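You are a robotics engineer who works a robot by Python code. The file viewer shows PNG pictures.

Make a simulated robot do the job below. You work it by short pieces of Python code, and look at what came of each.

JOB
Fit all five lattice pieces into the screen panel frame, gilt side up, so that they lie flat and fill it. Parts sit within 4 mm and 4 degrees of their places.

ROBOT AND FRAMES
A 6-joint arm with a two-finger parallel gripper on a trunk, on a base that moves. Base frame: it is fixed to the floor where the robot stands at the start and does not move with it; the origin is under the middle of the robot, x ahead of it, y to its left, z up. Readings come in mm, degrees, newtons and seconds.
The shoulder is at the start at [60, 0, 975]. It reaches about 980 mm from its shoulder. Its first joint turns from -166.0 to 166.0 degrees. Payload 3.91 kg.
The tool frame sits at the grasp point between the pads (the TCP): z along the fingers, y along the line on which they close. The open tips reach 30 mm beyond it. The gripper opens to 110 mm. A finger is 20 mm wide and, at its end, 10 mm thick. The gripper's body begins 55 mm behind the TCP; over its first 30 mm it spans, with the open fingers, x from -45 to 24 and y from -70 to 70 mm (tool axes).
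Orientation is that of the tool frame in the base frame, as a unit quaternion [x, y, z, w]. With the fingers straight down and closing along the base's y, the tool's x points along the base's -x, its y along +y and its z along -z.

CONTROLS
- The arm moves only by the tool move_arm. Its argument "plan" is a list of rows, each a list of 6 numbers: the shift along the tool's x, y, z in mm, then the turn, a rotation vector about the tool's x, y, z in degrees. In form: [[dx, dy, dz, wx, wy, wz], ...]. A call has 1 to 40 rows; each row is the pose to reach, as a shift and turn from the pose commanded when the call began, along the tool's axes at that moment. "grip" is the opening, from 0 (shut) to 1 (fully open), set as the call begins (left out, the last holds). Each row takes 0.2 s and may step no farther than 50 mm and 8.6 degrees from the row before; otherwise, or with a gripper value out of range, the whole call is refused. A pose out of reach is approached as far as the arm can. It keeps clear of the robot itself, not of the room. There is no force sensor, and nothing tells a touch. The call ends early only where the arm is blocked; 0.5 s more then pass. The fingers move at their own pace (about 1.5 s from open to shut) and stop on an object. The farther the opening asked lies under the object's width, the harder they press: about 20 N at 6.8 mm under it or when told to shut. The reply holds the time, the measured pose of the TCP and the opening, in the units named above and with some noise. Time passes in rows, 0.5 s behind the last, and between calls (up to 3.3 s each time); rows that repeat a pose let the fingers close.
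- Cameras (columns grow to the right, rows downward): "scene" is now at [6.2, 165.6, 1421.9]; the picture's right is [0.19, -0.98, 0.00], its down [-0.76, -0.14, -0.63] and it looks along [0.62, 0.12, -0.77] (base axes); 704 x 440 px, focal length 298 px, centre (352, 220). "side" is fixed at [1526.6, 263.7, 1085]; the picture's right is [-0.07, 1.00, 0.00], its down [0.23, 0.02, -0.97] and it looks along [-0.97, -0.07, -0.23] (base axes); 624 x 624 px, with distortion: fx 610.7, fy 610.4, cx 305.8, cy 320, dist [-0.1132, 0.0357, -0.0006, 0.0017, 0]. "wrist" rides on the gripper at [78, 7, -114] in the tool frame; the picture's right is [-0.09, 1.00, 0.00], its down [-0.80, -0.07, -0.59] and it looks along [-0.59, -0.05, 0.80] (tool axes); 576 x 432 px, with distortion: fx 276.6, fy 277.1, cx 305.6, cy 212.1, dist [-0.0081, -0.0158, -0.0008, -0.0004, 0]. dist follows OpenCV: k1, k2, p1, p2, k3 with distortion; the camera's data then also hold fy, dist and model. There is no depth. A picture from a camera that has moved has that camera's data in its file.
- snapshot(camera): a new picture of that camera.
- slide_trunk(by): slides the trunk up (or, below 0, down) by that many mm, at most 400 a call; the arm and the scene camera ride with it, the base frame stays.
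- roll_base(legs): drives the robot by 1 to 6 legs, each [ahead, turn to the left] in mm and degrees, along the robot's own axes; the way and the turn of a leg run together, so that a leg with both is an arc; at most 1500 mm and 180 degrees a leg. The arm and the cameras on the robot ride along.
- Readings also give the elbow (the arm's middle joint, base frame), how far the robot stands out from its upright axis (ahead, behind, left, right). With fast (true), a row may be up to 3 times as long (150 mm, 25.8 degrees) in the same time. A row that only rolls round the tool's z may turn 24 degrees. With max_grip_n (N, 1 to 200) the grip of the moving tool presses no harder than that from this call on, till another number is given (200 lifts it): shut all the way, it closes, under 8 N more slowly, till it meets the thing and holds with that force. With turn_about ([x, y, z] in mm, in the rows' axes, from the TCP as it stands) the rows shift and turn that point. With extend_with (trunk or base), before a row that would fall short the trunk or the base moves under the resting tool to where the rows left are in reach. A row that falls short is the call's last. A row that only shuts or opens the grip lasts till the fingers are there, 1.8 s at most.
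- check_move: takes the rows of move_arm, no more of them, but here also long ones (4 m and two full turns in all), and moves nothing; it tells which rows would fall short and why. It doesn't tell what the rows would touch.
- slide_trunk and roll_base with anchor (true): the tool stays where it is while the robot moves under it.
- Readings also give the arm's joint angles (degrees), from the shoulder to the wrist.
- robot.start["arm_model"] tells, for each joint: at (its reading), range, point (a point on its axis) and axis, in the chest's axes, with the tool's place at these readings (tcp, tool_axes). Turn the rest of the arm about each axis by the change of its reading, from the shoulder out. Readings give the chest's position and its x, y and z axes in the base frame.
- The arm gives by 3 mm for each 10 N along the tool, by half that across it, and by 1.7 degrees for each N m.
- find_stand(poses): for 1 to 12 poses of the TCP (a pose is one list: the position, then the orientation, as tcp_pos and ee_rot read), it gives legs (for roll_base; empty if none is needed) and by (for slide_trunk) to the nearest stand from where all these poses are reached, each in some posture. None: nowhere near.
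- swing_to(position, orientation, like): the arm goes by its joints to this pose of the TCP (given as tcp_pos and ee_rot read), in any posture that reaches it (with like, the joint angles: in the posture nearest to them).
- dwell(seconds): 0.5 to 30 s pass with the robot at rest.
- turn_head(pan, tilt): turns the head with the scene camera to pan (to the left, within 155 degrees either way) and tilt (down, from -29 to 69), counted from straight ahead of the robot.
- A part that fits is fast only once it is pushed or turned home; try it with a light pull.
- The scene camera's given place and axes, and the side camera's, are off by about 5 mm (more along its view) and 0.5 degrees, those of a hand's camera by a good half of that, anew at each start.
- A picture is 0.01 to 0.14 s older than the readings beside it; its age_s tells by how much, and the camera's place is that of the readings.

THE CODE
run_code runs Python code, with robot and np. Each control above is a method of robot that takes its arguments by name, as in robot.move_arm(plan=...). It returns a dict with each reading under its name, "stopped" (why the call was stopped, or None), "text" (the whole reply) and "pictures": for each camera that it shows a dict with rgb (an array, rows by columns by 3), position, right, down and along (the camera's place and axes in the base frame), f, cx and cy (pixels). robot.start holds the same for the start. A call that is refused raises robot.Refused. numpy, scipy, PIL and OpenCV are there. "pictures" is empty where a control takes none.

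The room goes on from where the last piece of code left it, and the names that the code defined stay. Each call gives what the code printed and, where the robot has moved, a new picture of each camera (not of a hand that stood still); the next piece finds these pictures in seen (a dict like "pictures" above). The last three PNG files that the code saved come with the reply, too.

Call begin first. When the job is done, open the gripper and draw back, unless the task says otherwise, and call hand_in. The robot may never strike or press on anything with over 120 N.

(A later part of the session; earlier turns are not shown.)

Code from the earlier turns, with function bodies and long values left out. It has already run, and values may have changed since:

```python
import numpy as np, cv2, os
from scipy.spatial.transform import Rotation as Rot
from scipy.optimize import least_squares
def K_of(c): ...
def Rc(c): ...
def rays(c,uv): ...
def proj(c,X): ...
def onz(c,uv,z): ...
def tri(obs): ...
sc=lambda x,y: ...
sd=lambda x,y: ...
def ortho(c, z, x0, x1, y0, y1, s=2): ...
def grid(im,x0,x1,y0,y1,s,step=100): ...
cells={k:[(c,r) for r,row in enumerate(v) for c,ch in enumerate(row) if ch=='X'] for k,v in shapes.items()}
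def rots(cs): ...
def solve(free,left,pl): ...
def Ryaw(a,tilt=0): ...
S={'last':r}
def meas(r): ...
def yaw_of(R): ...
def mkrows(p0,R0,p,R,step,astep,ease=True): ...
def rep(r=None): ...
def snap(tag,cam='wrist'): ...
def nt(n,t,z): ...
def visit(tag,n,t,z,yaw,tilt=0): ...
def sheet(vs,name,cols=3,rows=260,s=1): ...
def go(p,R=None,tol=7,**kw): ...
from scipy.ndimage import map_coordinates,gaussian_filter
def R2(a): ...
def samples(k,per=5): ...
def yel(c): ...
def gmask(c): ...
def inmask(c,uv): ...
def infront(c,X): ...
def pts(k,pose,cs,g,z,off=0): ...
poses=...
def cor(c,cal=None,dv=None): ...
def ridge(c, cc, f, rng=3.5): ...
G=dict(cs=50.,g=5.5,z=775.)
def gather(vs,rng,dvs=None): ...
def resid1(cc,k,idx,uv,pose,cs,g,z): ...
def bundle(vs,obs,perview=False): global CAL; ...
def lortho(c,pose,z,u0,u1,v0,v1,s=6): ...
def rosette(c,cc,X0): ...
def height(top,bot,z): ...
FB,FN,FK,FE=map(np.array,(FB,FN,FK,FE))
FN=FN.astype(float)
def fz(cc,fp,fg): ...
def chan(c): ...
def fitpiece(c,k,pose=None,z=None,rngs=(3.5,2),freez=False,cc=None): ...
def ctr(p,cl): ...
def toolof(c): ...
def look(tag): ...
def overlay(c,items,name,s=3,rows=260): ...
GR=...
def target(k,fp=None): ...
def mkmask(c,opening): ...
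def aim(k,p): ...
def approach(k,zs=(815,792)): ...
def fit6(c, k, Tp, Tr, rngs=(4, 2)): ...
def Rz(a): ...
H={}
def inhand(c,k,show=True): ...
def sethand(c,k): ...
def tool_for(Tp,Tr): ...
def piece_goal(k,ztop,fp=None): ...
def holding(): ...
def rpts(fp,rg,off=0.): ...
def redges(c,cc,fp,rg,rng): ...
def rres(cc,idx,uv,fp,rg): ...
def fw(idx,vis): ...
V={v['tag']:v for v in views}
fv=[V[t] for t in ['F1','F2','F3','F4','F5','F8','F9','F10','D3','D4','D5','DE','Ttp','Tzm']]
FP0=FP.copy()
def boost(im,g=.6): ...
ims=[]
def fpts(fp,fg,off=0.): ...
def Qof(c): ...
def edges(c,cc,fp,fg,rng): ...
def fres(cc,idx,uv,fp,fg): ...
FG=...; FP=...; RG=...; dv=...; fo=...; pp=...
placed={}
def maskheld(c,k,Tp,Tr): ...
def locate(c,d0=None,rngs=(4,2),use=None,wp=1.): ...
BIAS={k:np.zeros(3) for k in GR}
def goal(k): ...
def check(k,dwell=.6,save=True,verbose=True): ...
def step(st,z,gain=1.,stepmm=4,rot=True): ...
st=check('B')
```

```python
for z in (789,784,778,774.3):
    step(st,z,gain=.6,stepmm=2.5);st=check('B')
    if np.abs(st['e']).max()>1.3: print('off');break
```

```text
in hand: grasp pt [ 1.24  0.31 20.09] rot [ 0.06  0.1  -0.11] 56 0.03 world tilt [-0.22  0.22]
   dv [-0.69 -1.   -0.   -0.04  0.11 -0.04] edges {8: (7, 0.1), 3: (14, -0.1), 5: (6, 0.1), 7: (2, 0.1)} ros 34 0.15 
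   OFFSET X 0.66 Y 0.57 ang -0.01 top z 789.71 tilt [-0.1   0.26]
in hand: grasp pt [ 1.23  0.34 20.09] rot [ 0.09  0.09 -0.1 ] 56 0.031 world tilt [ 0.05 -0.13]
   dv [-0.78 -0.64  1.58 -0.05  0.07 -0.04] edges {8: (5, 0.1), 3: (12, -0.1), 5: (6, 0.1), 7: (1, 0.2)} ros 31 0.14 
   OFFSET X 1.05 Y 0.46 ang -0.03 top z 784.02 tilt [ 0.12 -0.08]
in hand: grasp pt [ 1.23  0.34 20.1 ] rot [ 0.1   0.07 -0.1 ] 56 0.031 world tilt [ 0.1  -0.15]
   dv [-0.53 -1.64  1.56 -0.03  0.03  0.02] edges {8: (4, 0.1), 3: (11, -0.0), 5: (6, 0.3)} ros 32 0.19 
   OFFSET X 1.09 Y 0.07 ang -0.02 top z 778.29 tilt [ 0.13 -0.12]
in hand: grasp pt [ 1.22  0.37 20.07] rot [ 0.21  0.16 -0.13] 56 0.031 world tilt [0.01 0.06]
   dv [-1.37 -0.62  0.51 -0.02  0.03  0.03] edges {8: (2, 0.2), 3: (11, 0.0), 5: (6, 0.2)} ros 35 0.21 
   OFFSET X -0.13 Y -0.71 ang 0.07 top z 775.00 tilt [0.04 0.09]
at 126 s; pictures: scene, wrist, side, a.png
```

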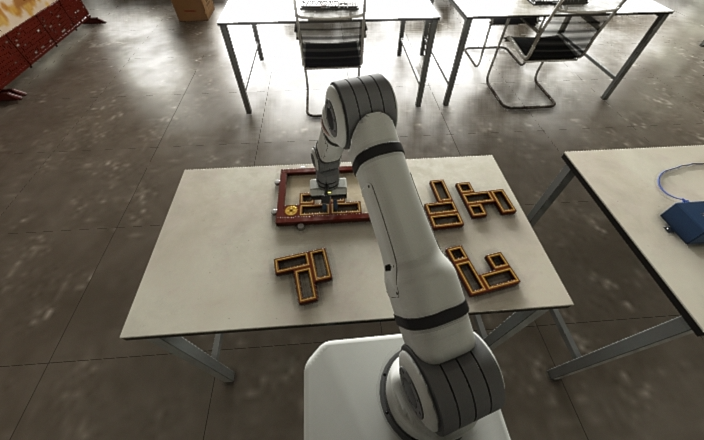

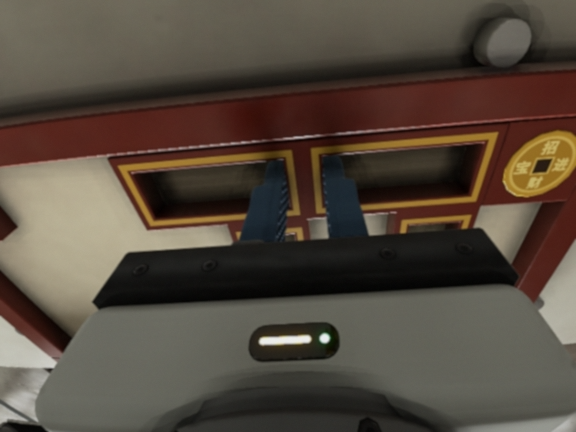

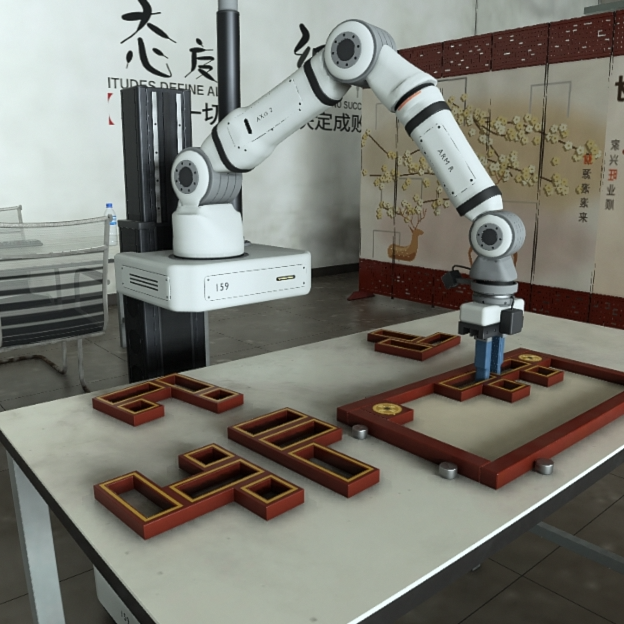

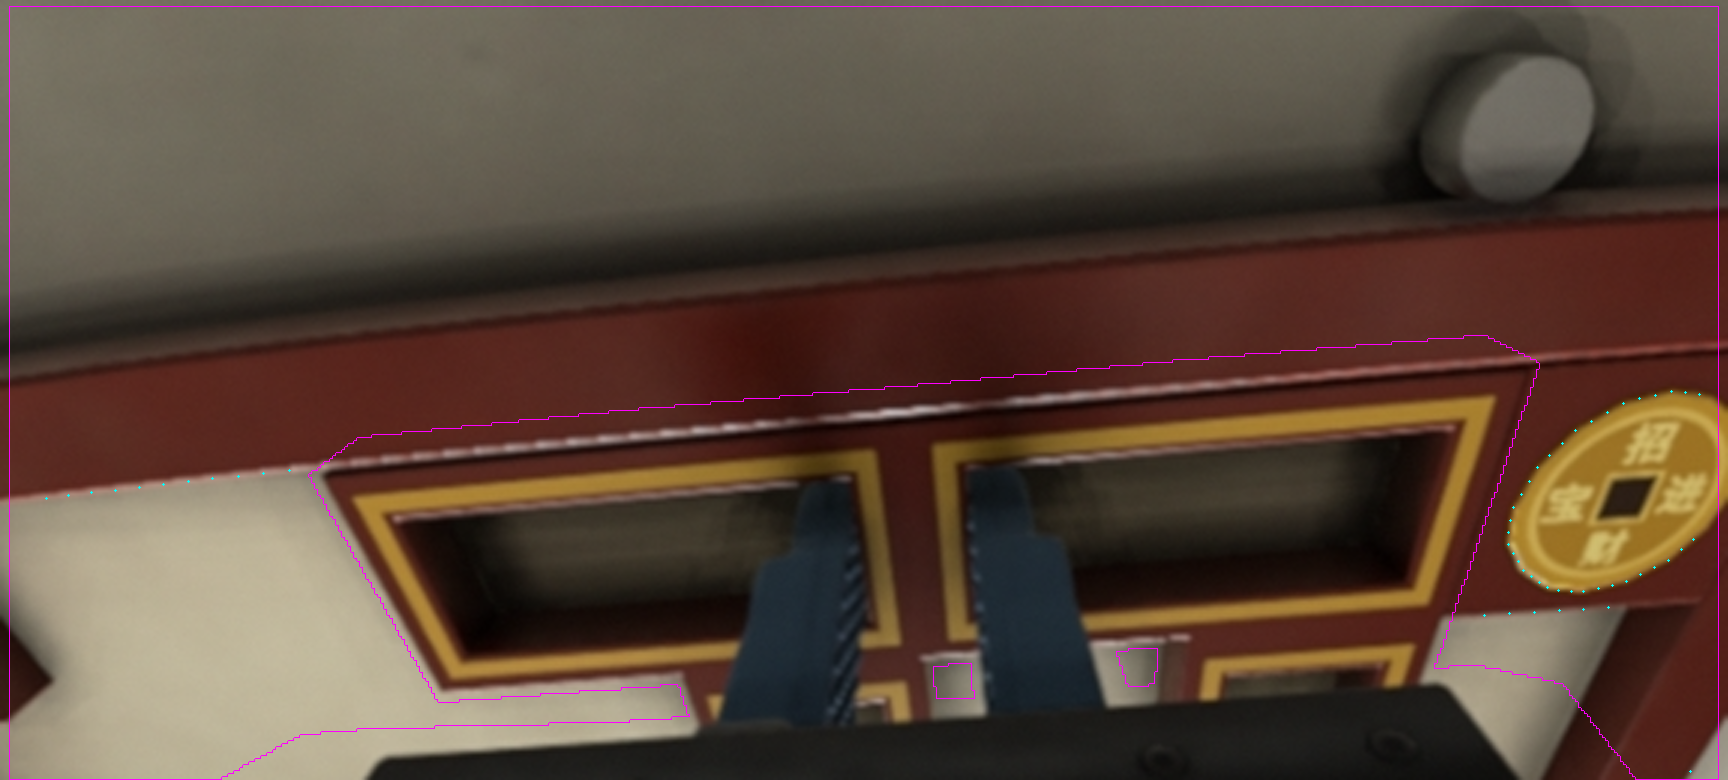

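```python
def release(k,st,zup=870):
    go(S['p'],S['R'],grip=38/110,hold=5);rep()
    go(S['p']+[0,0,20],S['R'],step=5,hold=0)
    go(np.r_[S['p'][:2],zup],S['R'],step=15,hold=1);rep()
    Tp,Tr=st['Tp'],st['Tr'];placed[k]=(np.r_[Tp[:2],np.degrees(np.arctan2(Tr[1,0],Tr[0,0]))],774.4)
def survey(vs,report=True,freez=True):
    ks=list(placed);dv=np.zeros((len(vs),6));pp=np.array([np.r_[placed[q][0],placed[q][1]] for q in ks]);n=pp.size
    for rng in (4,2):
        fo=[]
        for v,d in zip(vs,dv):
            cc=cor(v,dv=d);idx,uv,vis=edges(v,cc,FP,FG,rng);ri,ru=redges(v,cc,FP,RG,rng);po=[]
            for j,kk in enumerate(ks):
                i2,u2=ridge(v,cc,lambda o:pts(kk,pp[j,:3],52,G['g'],pp[j,3],o),rng)
                if len(i2)>5:po.append((j,kk,i2,u2))
            fo.append((idx,uv,vis,ri,ru,po))
        def F(x):
            out=[];q=x[:n].reshape(-1,4)
            for i,(v,o) in enumerate(zip(vs,fo)):
                cc=cor(v,dv=x[n+6*i:n+6*i+6]);out+=[fres(cc,o[0],o[1],FP,FG)*np.where(o[2],.25,1),rres(cc,o[3],o[4],FP,RG)]
                for j,kk,i2,u2 in o[5]:out.append(resid1(cc,kk,i2,u2,q[j,:3],52,G['g'],q[j,3]))
            out.append((x[n:].reshape(-1,6)/np.array([2,2,.8,.1,.1,.25])).ravel()*.3);out.append((x[:n]-pp.ravel())*.01);return np.concatenate(out)
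        s=least_squares(F,np.r_[pp.ravel(),dv.ravel()],loss='soft_l1',f_scale=.2);pp=s.x[:n].reshape(-1,4);dv=s.x[n:].reshape(-1,6)
    for j,kk in enumerate(ks):
        placed[kk]=(pp[j,:3].copy(),pp[j,3]);t=target(kk);com=np.mean(cells[kk],0)+.5
        print(kk,'offset',((ctr(pp[j],com)-ctr(t,com))@R2(FP[2])).round(2),'ang %.2f'%((pp[j,2]-t[2]+180)%360-180),'top z %.2f'%pp[j,3],'n',sum(len(q[2]) for o in fo for q in o[5] if q[0]==j))
    return dv
def fr(X,Y,z): return np.r_[FP[:2]+R2(FP[2])@[X,Y],z]
def shot(X,Y,z,yaw=44.1):
    go(fr(X,Y,z),yaw,hold=1);S['last']=robot.dwell(seconds=.7);return look('s')
release('B',st)
sv=[shot(130,-170,900),shot(200,-170,960)]
print(survey(sv).round(2));sheet(sv,'a.png',1,260,2.5)
```

```text
t 127.4 p [587.3 488.8 795.2] err [-1.   0.9  0.6] rot err [-0.1  -0.   -0.06] yaw 43.94 open 38.1 J [-14.8, 55.3, 0.0, 90.0, 0.2, 34.7, 15.7]
t 130.0 p [587.1 490.2 869. ] err [-1.2  2.3 -1. ] rot err [-0.1  -0.   -0.06] yaw 43.94 open 38.2 J [-14.8, 47.4, 0.0, 91.3, 0.2, 41.1, 15.8]
B offset [-0.8 -0.6] ang 0.05 top z 774.42 n 202
[[-1.11 -0.69  0.08  0.1   0.01 -0.1 ]
 [-0.51 -1.19 -0.45  0.06  0.   -0.06]]
at 133 s; pictures: scene, wrist, side, a.png
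```

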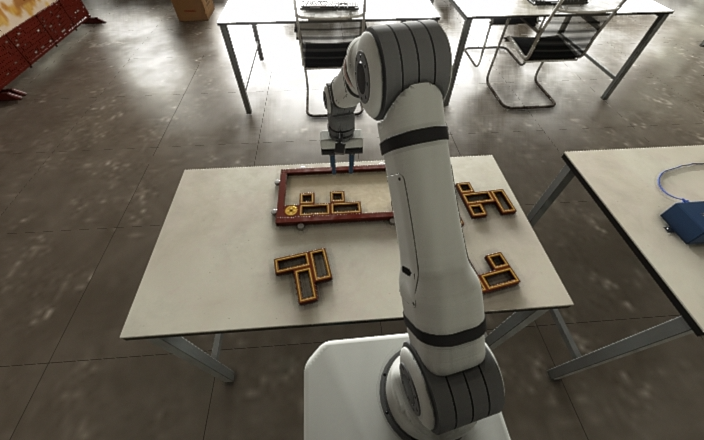

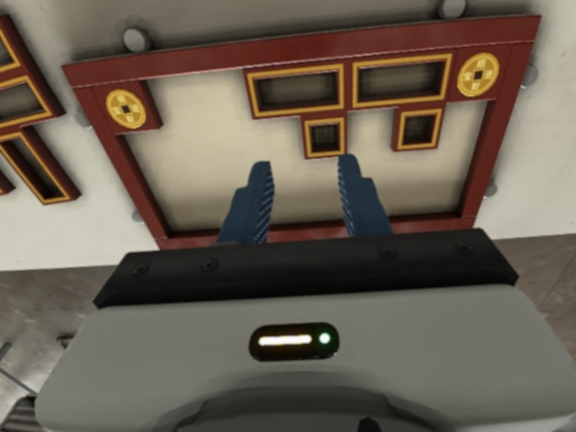

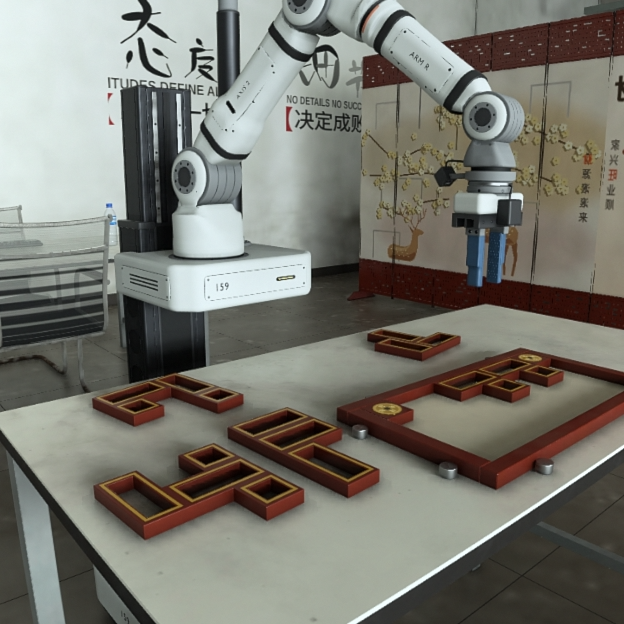

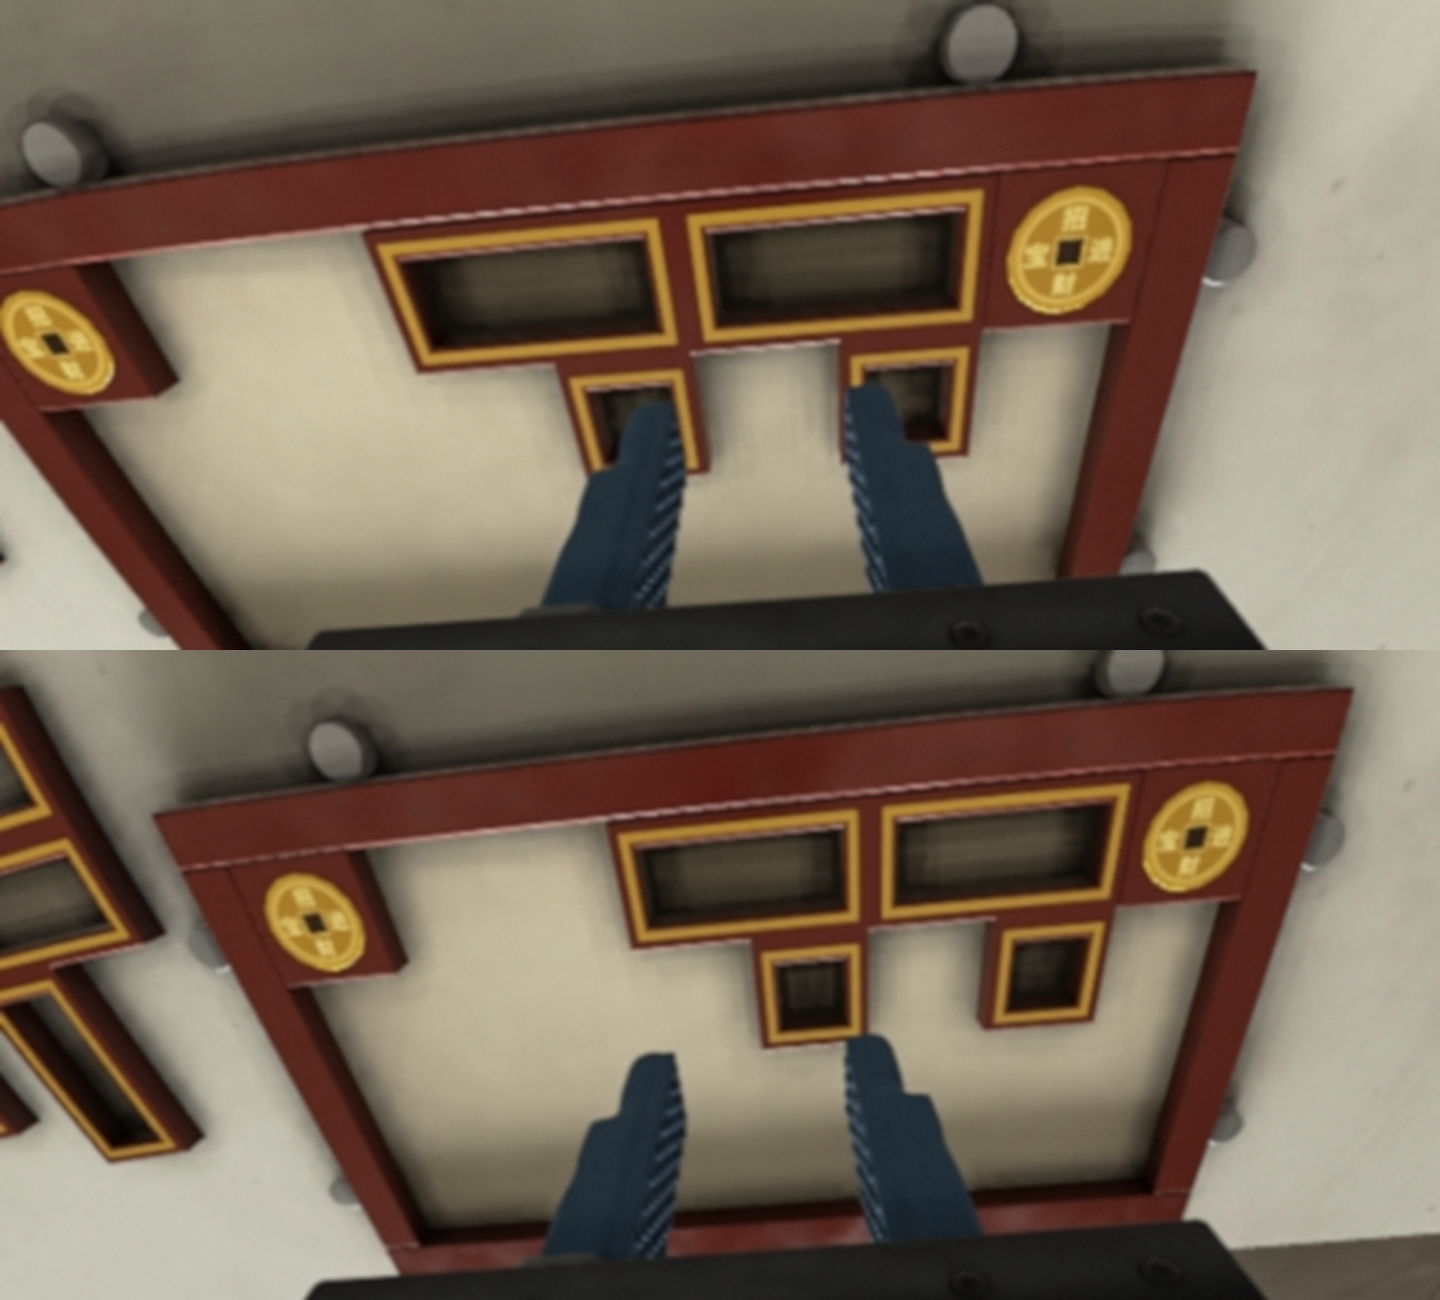

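```python
def pick(k):
    g,yw=aim(k,poses[k])
    go(np.r_[g,865],yw,grip=40/110,hold=2);rep()
    c=approach(k,(815,790.6))
    sethand(c,k);Tp,Tr=inhand(c,k)
    go(S['p'],S['R'],grip=0,hold=7);rep();holding()
    c=look('g');inhand(c,k)
    go(S['p']+[0,0,7],S['R'],step=3,hold=2);rep();holding()
    c=look('g');inhand(c,k)
    S['last']=robot.dwell(seconds=2);c=look('g');inhand(c,k);holding()
k='A';pick(k)
```

```text
t 136.7 p [373.4 401.8 865.1] err [ 2.  -0.4  0.1] rot err [-0.22  0.07 -0.01] yaw 144.62 open 40.2 J [-33.9, 33.8, 0.0, 122.9, 0.2, 23.5, -65.8]
piece [ 464.52  398.06 -125.44  769.59] 95 0.04 off [-1.5  0.3] dyaw -0.14 tcp above top 95.5
t 138.6 p [371.4 403.1 814. ] err [ 1.3  1.1 -0.2] rot err [ 0.43  0.22 -0.09] yaw 144.47 open 40.2 J [-34.1, 40.8, 0.0, 122.5, 0.7, 16.2, -66.1]
piece [ 464.58  398.68 -125.33  770.59] 87 0.04 off [0.2 0.5] dyaw 0.05 tcp above top 43.2
t 139.6 p [371.  402.6 790.3] err [ 0.8  0.1 -0.5] rot err [ 0.15 -0.29 -0.2 ] yaw 144.47 open 40.2 J [-34.4, 44.1, 0.0, 121.5, -0.8, 14.2, -64.4]
piece [ 464.76  398.85 -125.43  769.45] 78 0.04 off [ 1.  -0.2] dyaw 0.05 tcp above top 20.7
in hand: grasp pt [ 2.1   0.1  20.71] rot [-0.2  -0.1  -0.05] 78 0.037 world tilt [-0.01  0.03]
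t 141.8 p [371.4 402.6 789.9] err [ 2.1 -0.4 -0.2] rot err [-0.37  0.42 -0.05] yaw 144.47 open 20.4 J [-34.2, 44.2, 0.0, 121.3, 0.5, 14.7, -65.8]
in hand: grasp pt [ 1.2   0.37 20.23] rot [ 0.31 -0.   -0.06] 73 0.04 world tilt [-0.03 -0.1 ]
t 142.9 p [370.4 402.3 797.6] err [ 0.1 -1.4 -0.9] rot err [-0.14  0.06 -0.08] yaw 144.47 open 20.4 J [-34.2, 43.3, 0.0, 121.5, 0.5, 15.5, -65.8]
in hand: grasp pt [ 1.2   0.36 20.22] rot [ 0.31 -0.02 -0.06] 73 0.038 world tilt [-0.03  0.02]
in hand: grasp pt [ 1.2   0.37 20.23] rot [ 0.31  0.   -0.06] 73 0.038 world tilt [-0.04  0.02]
at 145 s; pictures: scene, wrist, side, a.png
```

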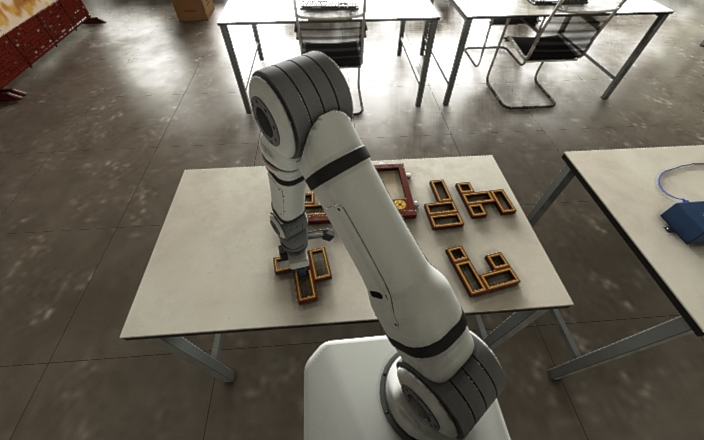

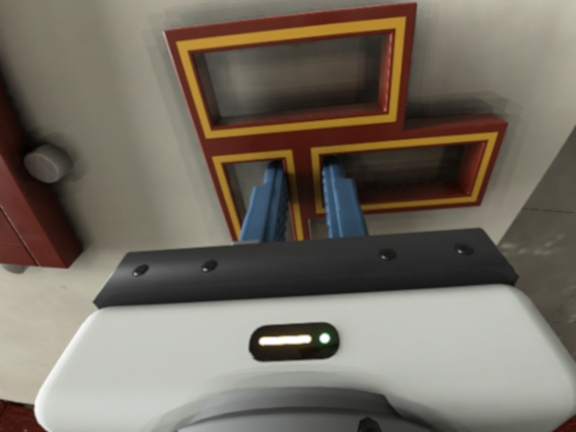

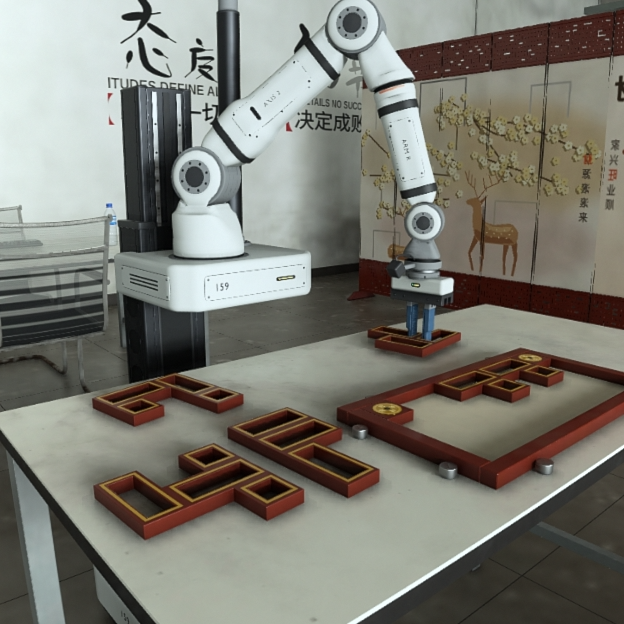

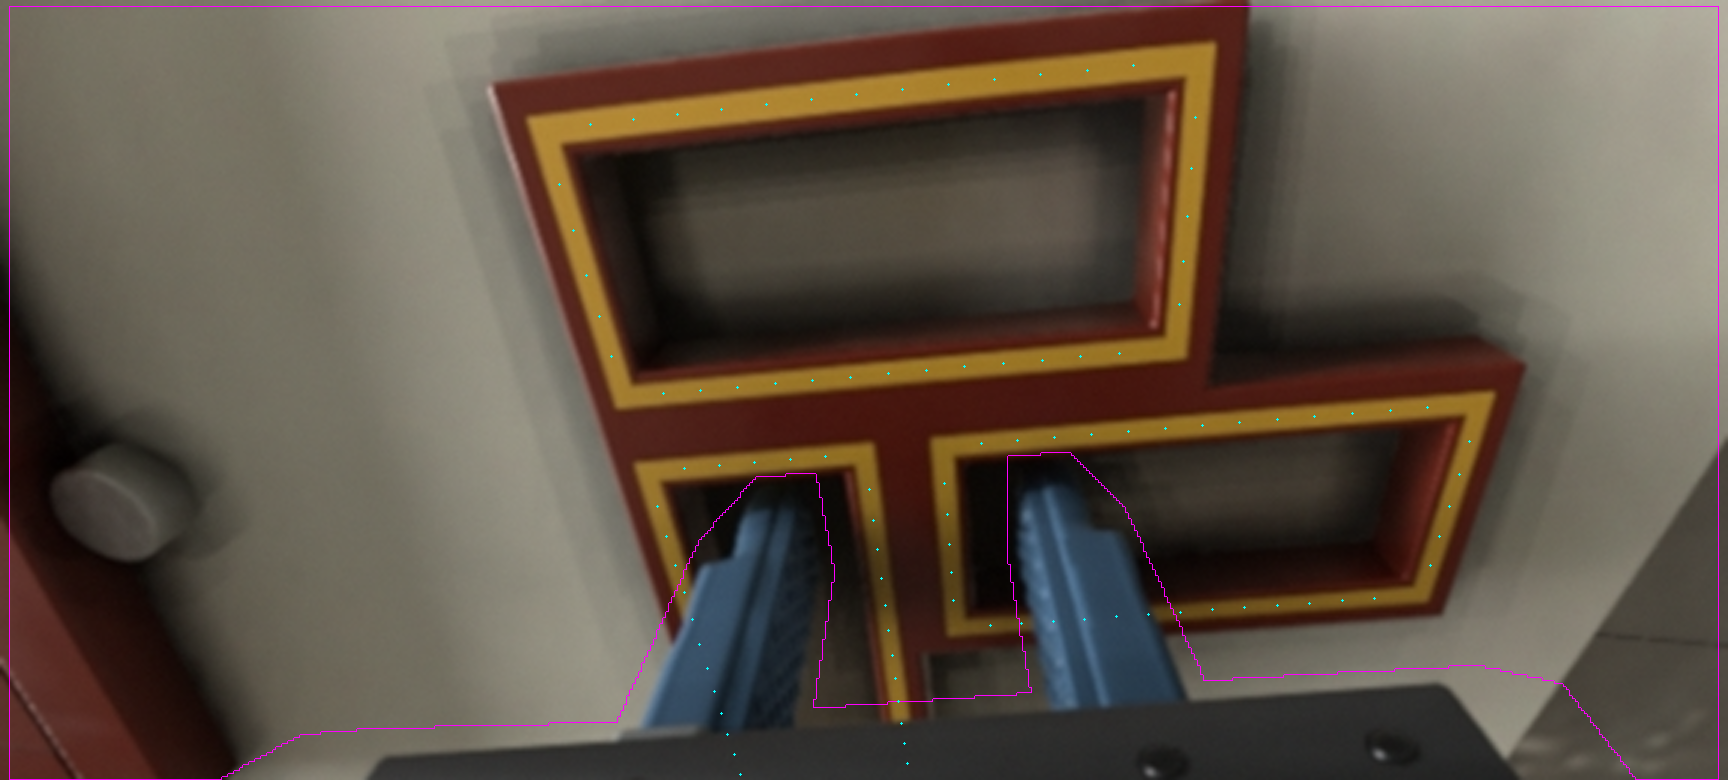

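```python
def carry(k,via=()):
    go(np.r_[S['p'][:2],825],S['R'],step=6,hold=1);holding()
    p,R=tool_for(*piece_goal(k,805))
    for w,yw in via:
        go(np.r_[w[:2],p[2]],R if yw is None else yw,step=18,astep=5);holding()
    go(p,R,step=18,astep=5,hold=2);rep();holding()
def align(k,z=793,tol=.55,n=6):
    st=check(k)
    for i in range(n):
        if abs(st['z']-z)<1.5 and np.abs(st['e']).max()<tol and abs(st['ang'])<.2 and np.degrees(np.linalg.norm(st['Tr'][:2,2]))<.4:break
        step(st,z,gain=1 if i==0 else .8);st=check(k,verbose=False)
    return st
BIAS['A']=np.array([-.3,-.3,0])
carry('A',[(fr(300,-340,0),None)])
st=align('A')
```

```text
t 153.7 p [734.  410.6 827.5] err [ 0.7 -1.2  2.3] rot err [ 0.22 -0.4   0.02] yaw 44.05 open 20.4 J [0.7, 54.4, 0.0, 84.3, 0.3, 40.9, 0.2]
in hand: grasp pt [ 1.24  0.36 20.27] rot [ 0.26  0.01 -0.1 ] 73 0.043 world tilt [-0.31 -0.23]
   dv [ 0.74  0.22 -0.6  -0.    0.09  0.  ] edges {1: (2, -0.1), 10: (1, 0.4), 9: (30, 0.1), 7: (5, -0.1)} ros 31 0.14 B 35 0.05
   OFFSET X 0.84 Y -0.87 ang 0.03 top z 807.73 tilt [-0.22 -0.23]
   OFFSET X 0.54 Y 0.08 ang 0.04 top z 792.08 tilt [0.19 0.09]
at 156 s; pictures: scene, wrist, side, a.png
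```

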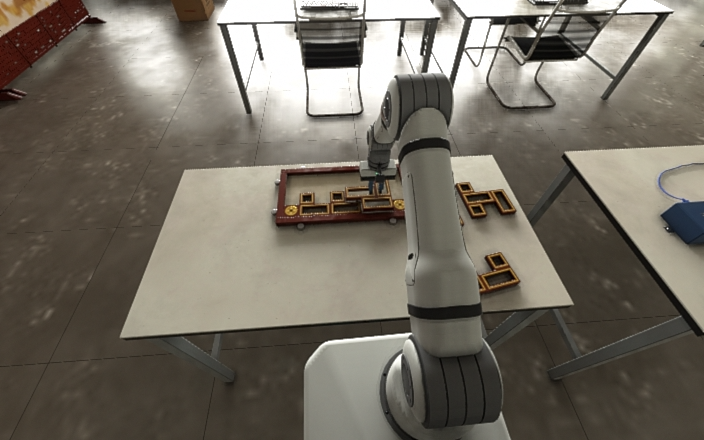

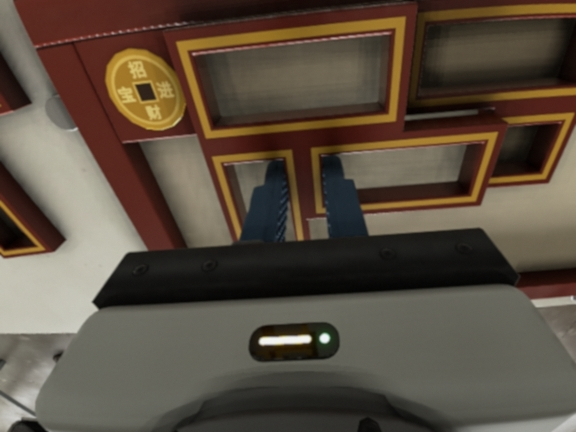

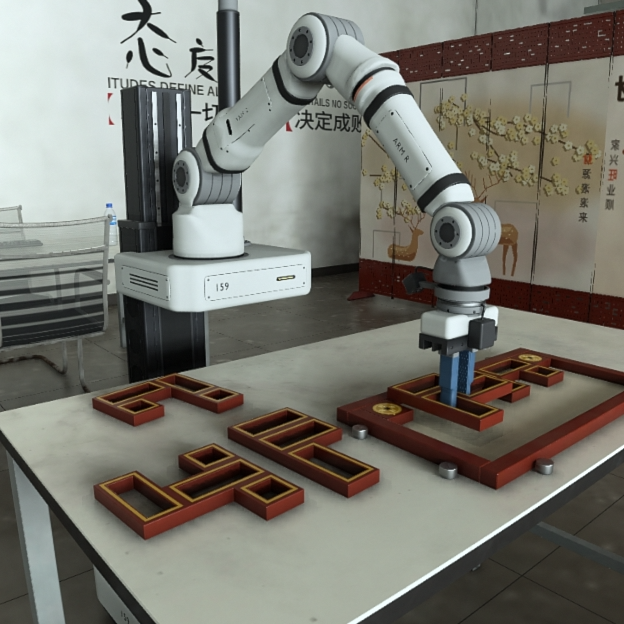

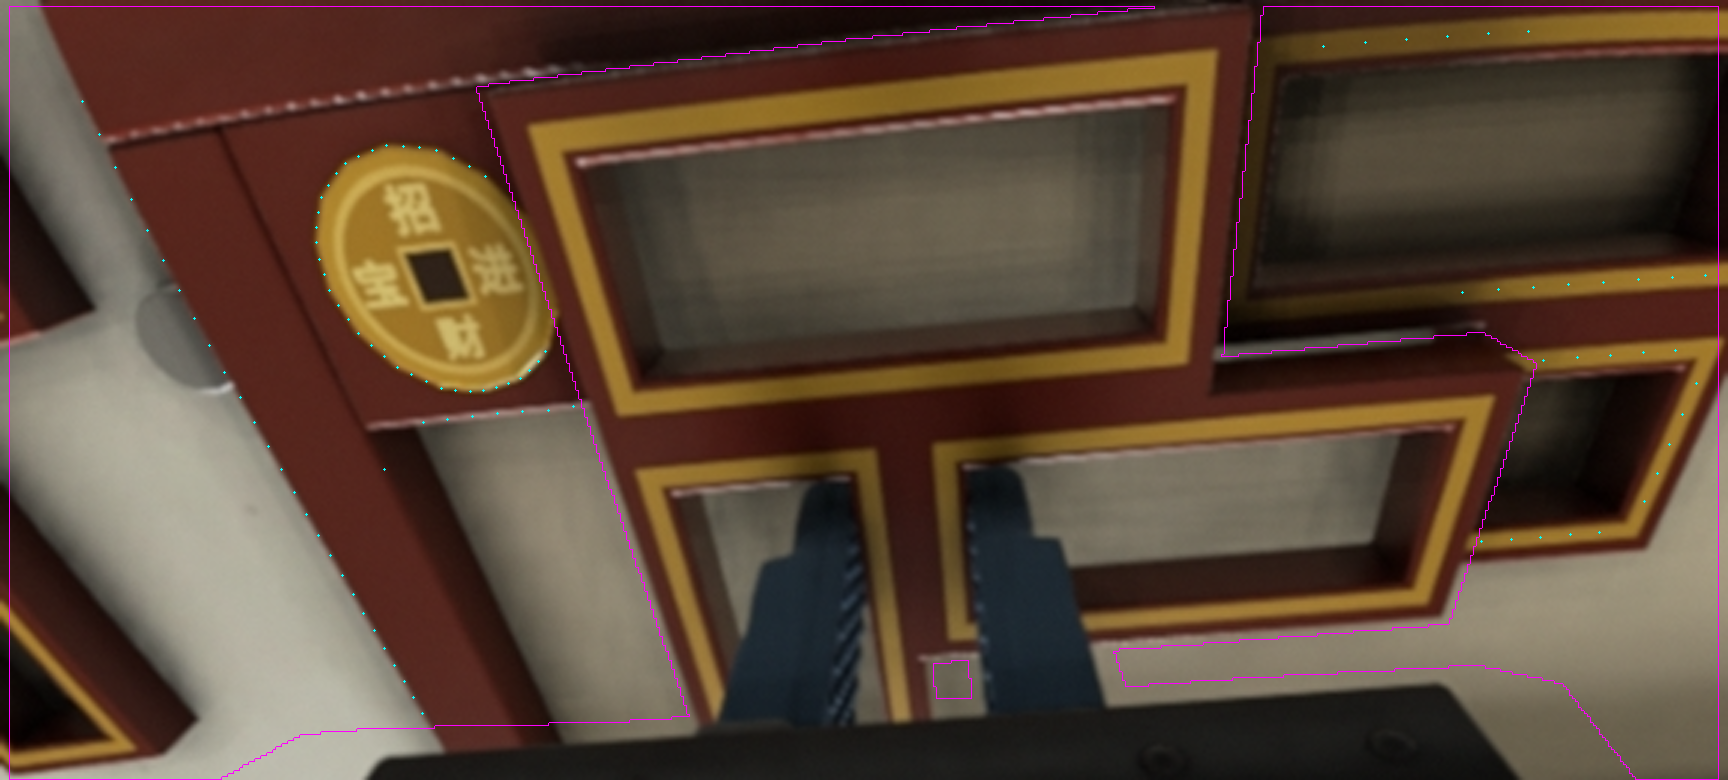

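```python
def insert(k,st,zs=(790,786,780,776.5),lim=1.3):
    R0,p0=H['R'].copy(),H['p'].copy();gp=np.r_[np.array(GR[k][0])*[52,-52],0]
    def moved(): return np.degrees(Rot.from_matrix(H['R']@R0.T).magnitude()),np.linalg.norm(H['p']+H['R']@gp-p0-R0@gp)
    for z in zs:
        step(st,z,gain=.6,stepmm=2.5);st=check(k,verbose=False);a,b=moved();print('      hand change %.2f deg %.2f mm'%(a,b))
        if a>.6 or b>.5: print('CONTACT');return st,False
        tries=0
        while np.abs(st['e']).max()>(.8 if z>=789 or z<777 else lim) and tries<3:
            step(st,max(z,st['z']) ,gain=.7,stepmm=2.5);st=check(k,verbose=False);tries+=1
        if np.abs(st['e']).max()>lim: print('OFF');return st,False
    step(st,774.0,gain=.4,stepmm=2.5);st=check(k);print('      hand change %.2f deg %.2f mm'%moved())
    return st,st['z']<775.4
st,ok=insert('A',st);print(ok)
```

```text
OFFSET X -0.49 Y 0.45 ang 0.04 top z 789.99 tilt [0.18 0.1 ]
      hand change 0.01 deg 0.02 mm
   OFFSET X 0.38 Y 0.22 ang 0.05 top z 785.60 tilt [0.18 0.1 ]
      hand change 0.03 deg 0.01 mm
   OFFSET X 0.04 Y -0.52 ang 0.06 top z 780.64 tilt [-0.25 -0.22]
      hand change 0.01 deg 0.02 mm
   OFFSET X -0.02 Y -0.16 ang 0.05 top z 776.83 tilt [-0.24 -0.2 ]
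      hand change 0.02 deg 0.02 mm
in hand: grasp pt [ 1.25  0.35 20.25] rot [ 0.16 -0.06 -0.15] 73 0.041 world tilt [ 0.05 -0.02]
   dv [-0.43 -0.53 -0.71 -0.01  0.   -0.01] edges {9: (21, 0.0), 7: (8, 0.0)} ros 48 0.22 B 27 0.06
   OFFSET X -0.06 Y -0.08 ang -0.41 top z 774.28 tilt [ 0.05 -0.01]
      hand change 0.13 deg 0.04 mm
True
at 163 s; pictures: scene, wrist, side, a.png
```

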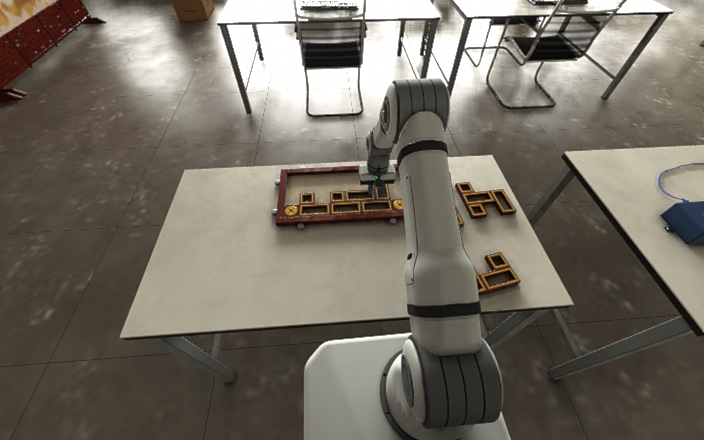

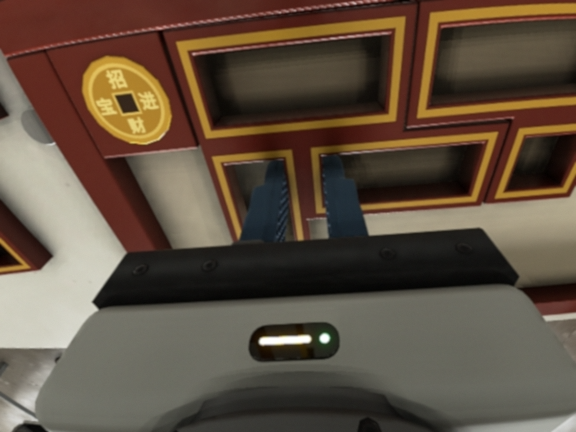

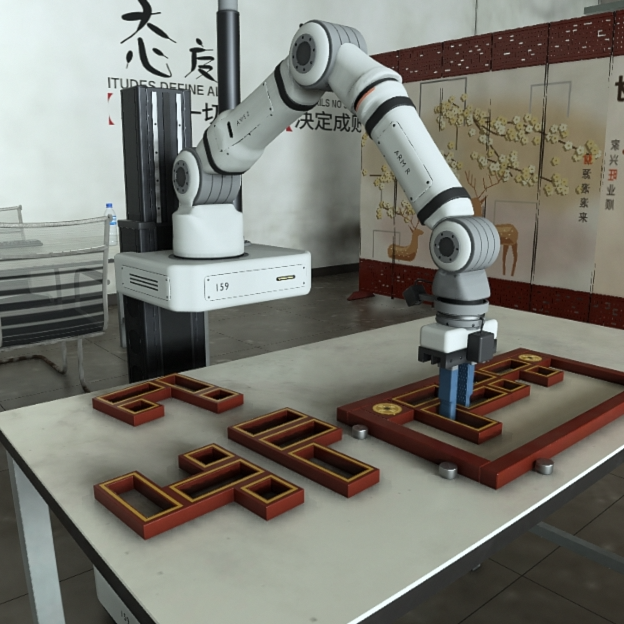

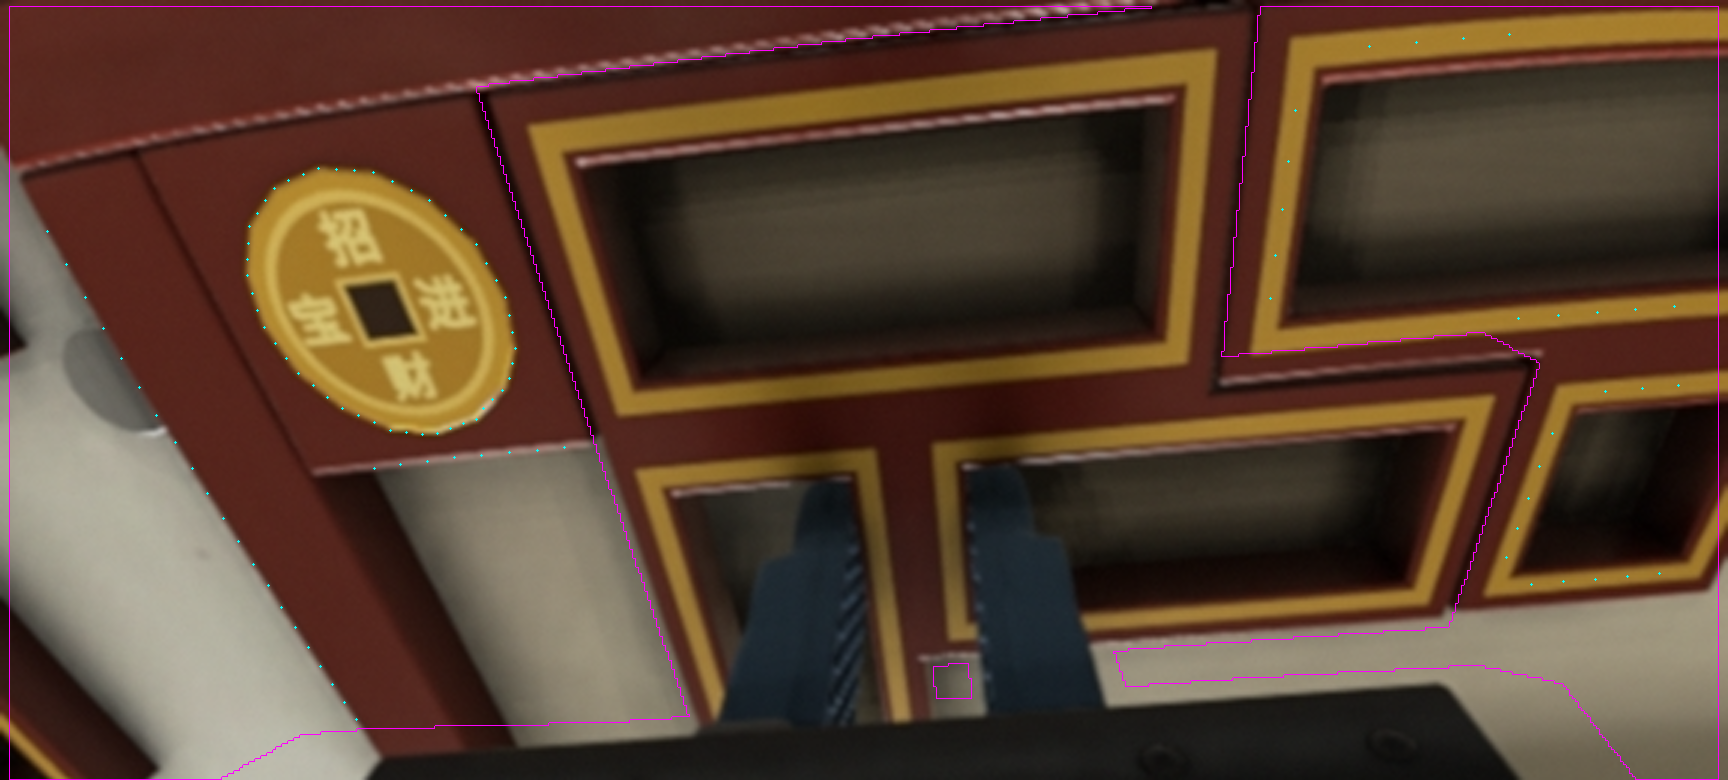

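```python
release('A',st)
sv=[shot(300,-150,900),shot(240,-160,960)]
survey(sv);sheet(sv,'b.png',1,260,2)
go(nt(640,-380,900),-40)
k='C';pick(k)
```

```text
t 165.2 p [732.2 411.4 795.1] err [-1.1 -1.  -0.1] rot err [-0.13 -0.09 -0.1 ] yaw 43.43 open 38.1 J [0.6, 58.3, 0.0, 82.7, 0.2, 39.0, 0.8]
t 167.8 p [733.5 411.2 868.9] err [ 0.2 -1.2 -1.1] rot err [-0.13 -0.09 -0.1 ] yaw 43.43 open 38.4 J [0.6, 50.6, 0.0, 84.4, 0.2, 45.1, 0.8]
B offset [-0.79 -0.59] ang 0.05 top z 774.48 n 203
A offset [-0.33 -0.52] ang -0.46 top z 774.42 n 191
t 177.4 p [661.4 -21.9 867.8] err [-1.1 -0.6  2.8] rot err [ 0.15 -0.05 -0.14] yaw -125.08 open 39.9 J [44.7, 29.0, 0.0, 134.0, 0.4, 16.9, 124.8]
piece [ 821.4    26.94 -124.94  770.38] 87 0.04 off [1.  0.5] dyaw -0.05 tcp above top 97.6
t 179.2 p [664.  -20.9 812.5] err [ 3.4 -0.1 -2.5] rot err [-0.26 -0.   -0.14] yaw -125.08 open 39.9 J [44.5, 37.9, 0.0, 132.7, -1.5, 9.4, 127.2]
piece [ 822.99   25.89 -124.84  769.31] 81 0.04 off [-0.2 -0. ] dyaw 0.18 tcp above top 42.6
t 180.3 p [663.3 -22.2 790.3] err [ 1.  -0.1  0.8] rot err [-0.15  0.05 -0.39] yaw -125.23 open 39.9 J [44.5, 41.5, 0.0, 132.0, -2.2, 6.5, 127.8]
piece [ 822.43   26.16 -124.96  770.32] 79 0.05 off [0.7 0.6] dyaw 0.20 tcp above top 20.0
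in hand: grasp pt [ 2.12  0.65 19.98] rot [ 0.2   0.24 -0.19] 79 0.036 world tilt [-0.04 -0.15]
t 182.5 p [663.4 -22.1 790.1] err [ 2.5  0.  -0.2] rot err [ 0.01  0.11 -0.08] yaw -125.23 open 20.3 J [44.5, 41.5, 0.0, 132.0, -2.3, 6.5, 127.9]
in hand: grasp pt [ 1.99  0.38 19.82] rot [ 0.18  0.28 -0.18] 71 0.036 world tilt [-0.03 -0.14]
t 183.7 p [661.7 -20.3 798.4] err [0.7 1.8 1.2] rot err [-0.16 -0.03  0.09] yaw -125.07 open 20.3 J [44.4, 40.2, 0.0, 132.4, -2.1, 7.4, 127.9]
in hand: grasp pt [ 1.98  0.39 19.8 ] rot [ 0.19  0.27 -0.19] 71 0.034 world tilt [ 0.17 -0.12]
in hand: grasp pt [ 1.99  0.38 19.81] rot [ 0.18  0.28 -0.18] 71 0.037 world tilt [ 0.15 -0.12]
at 186 s; pictures: scene, wrist, side, b.png, a.png
```

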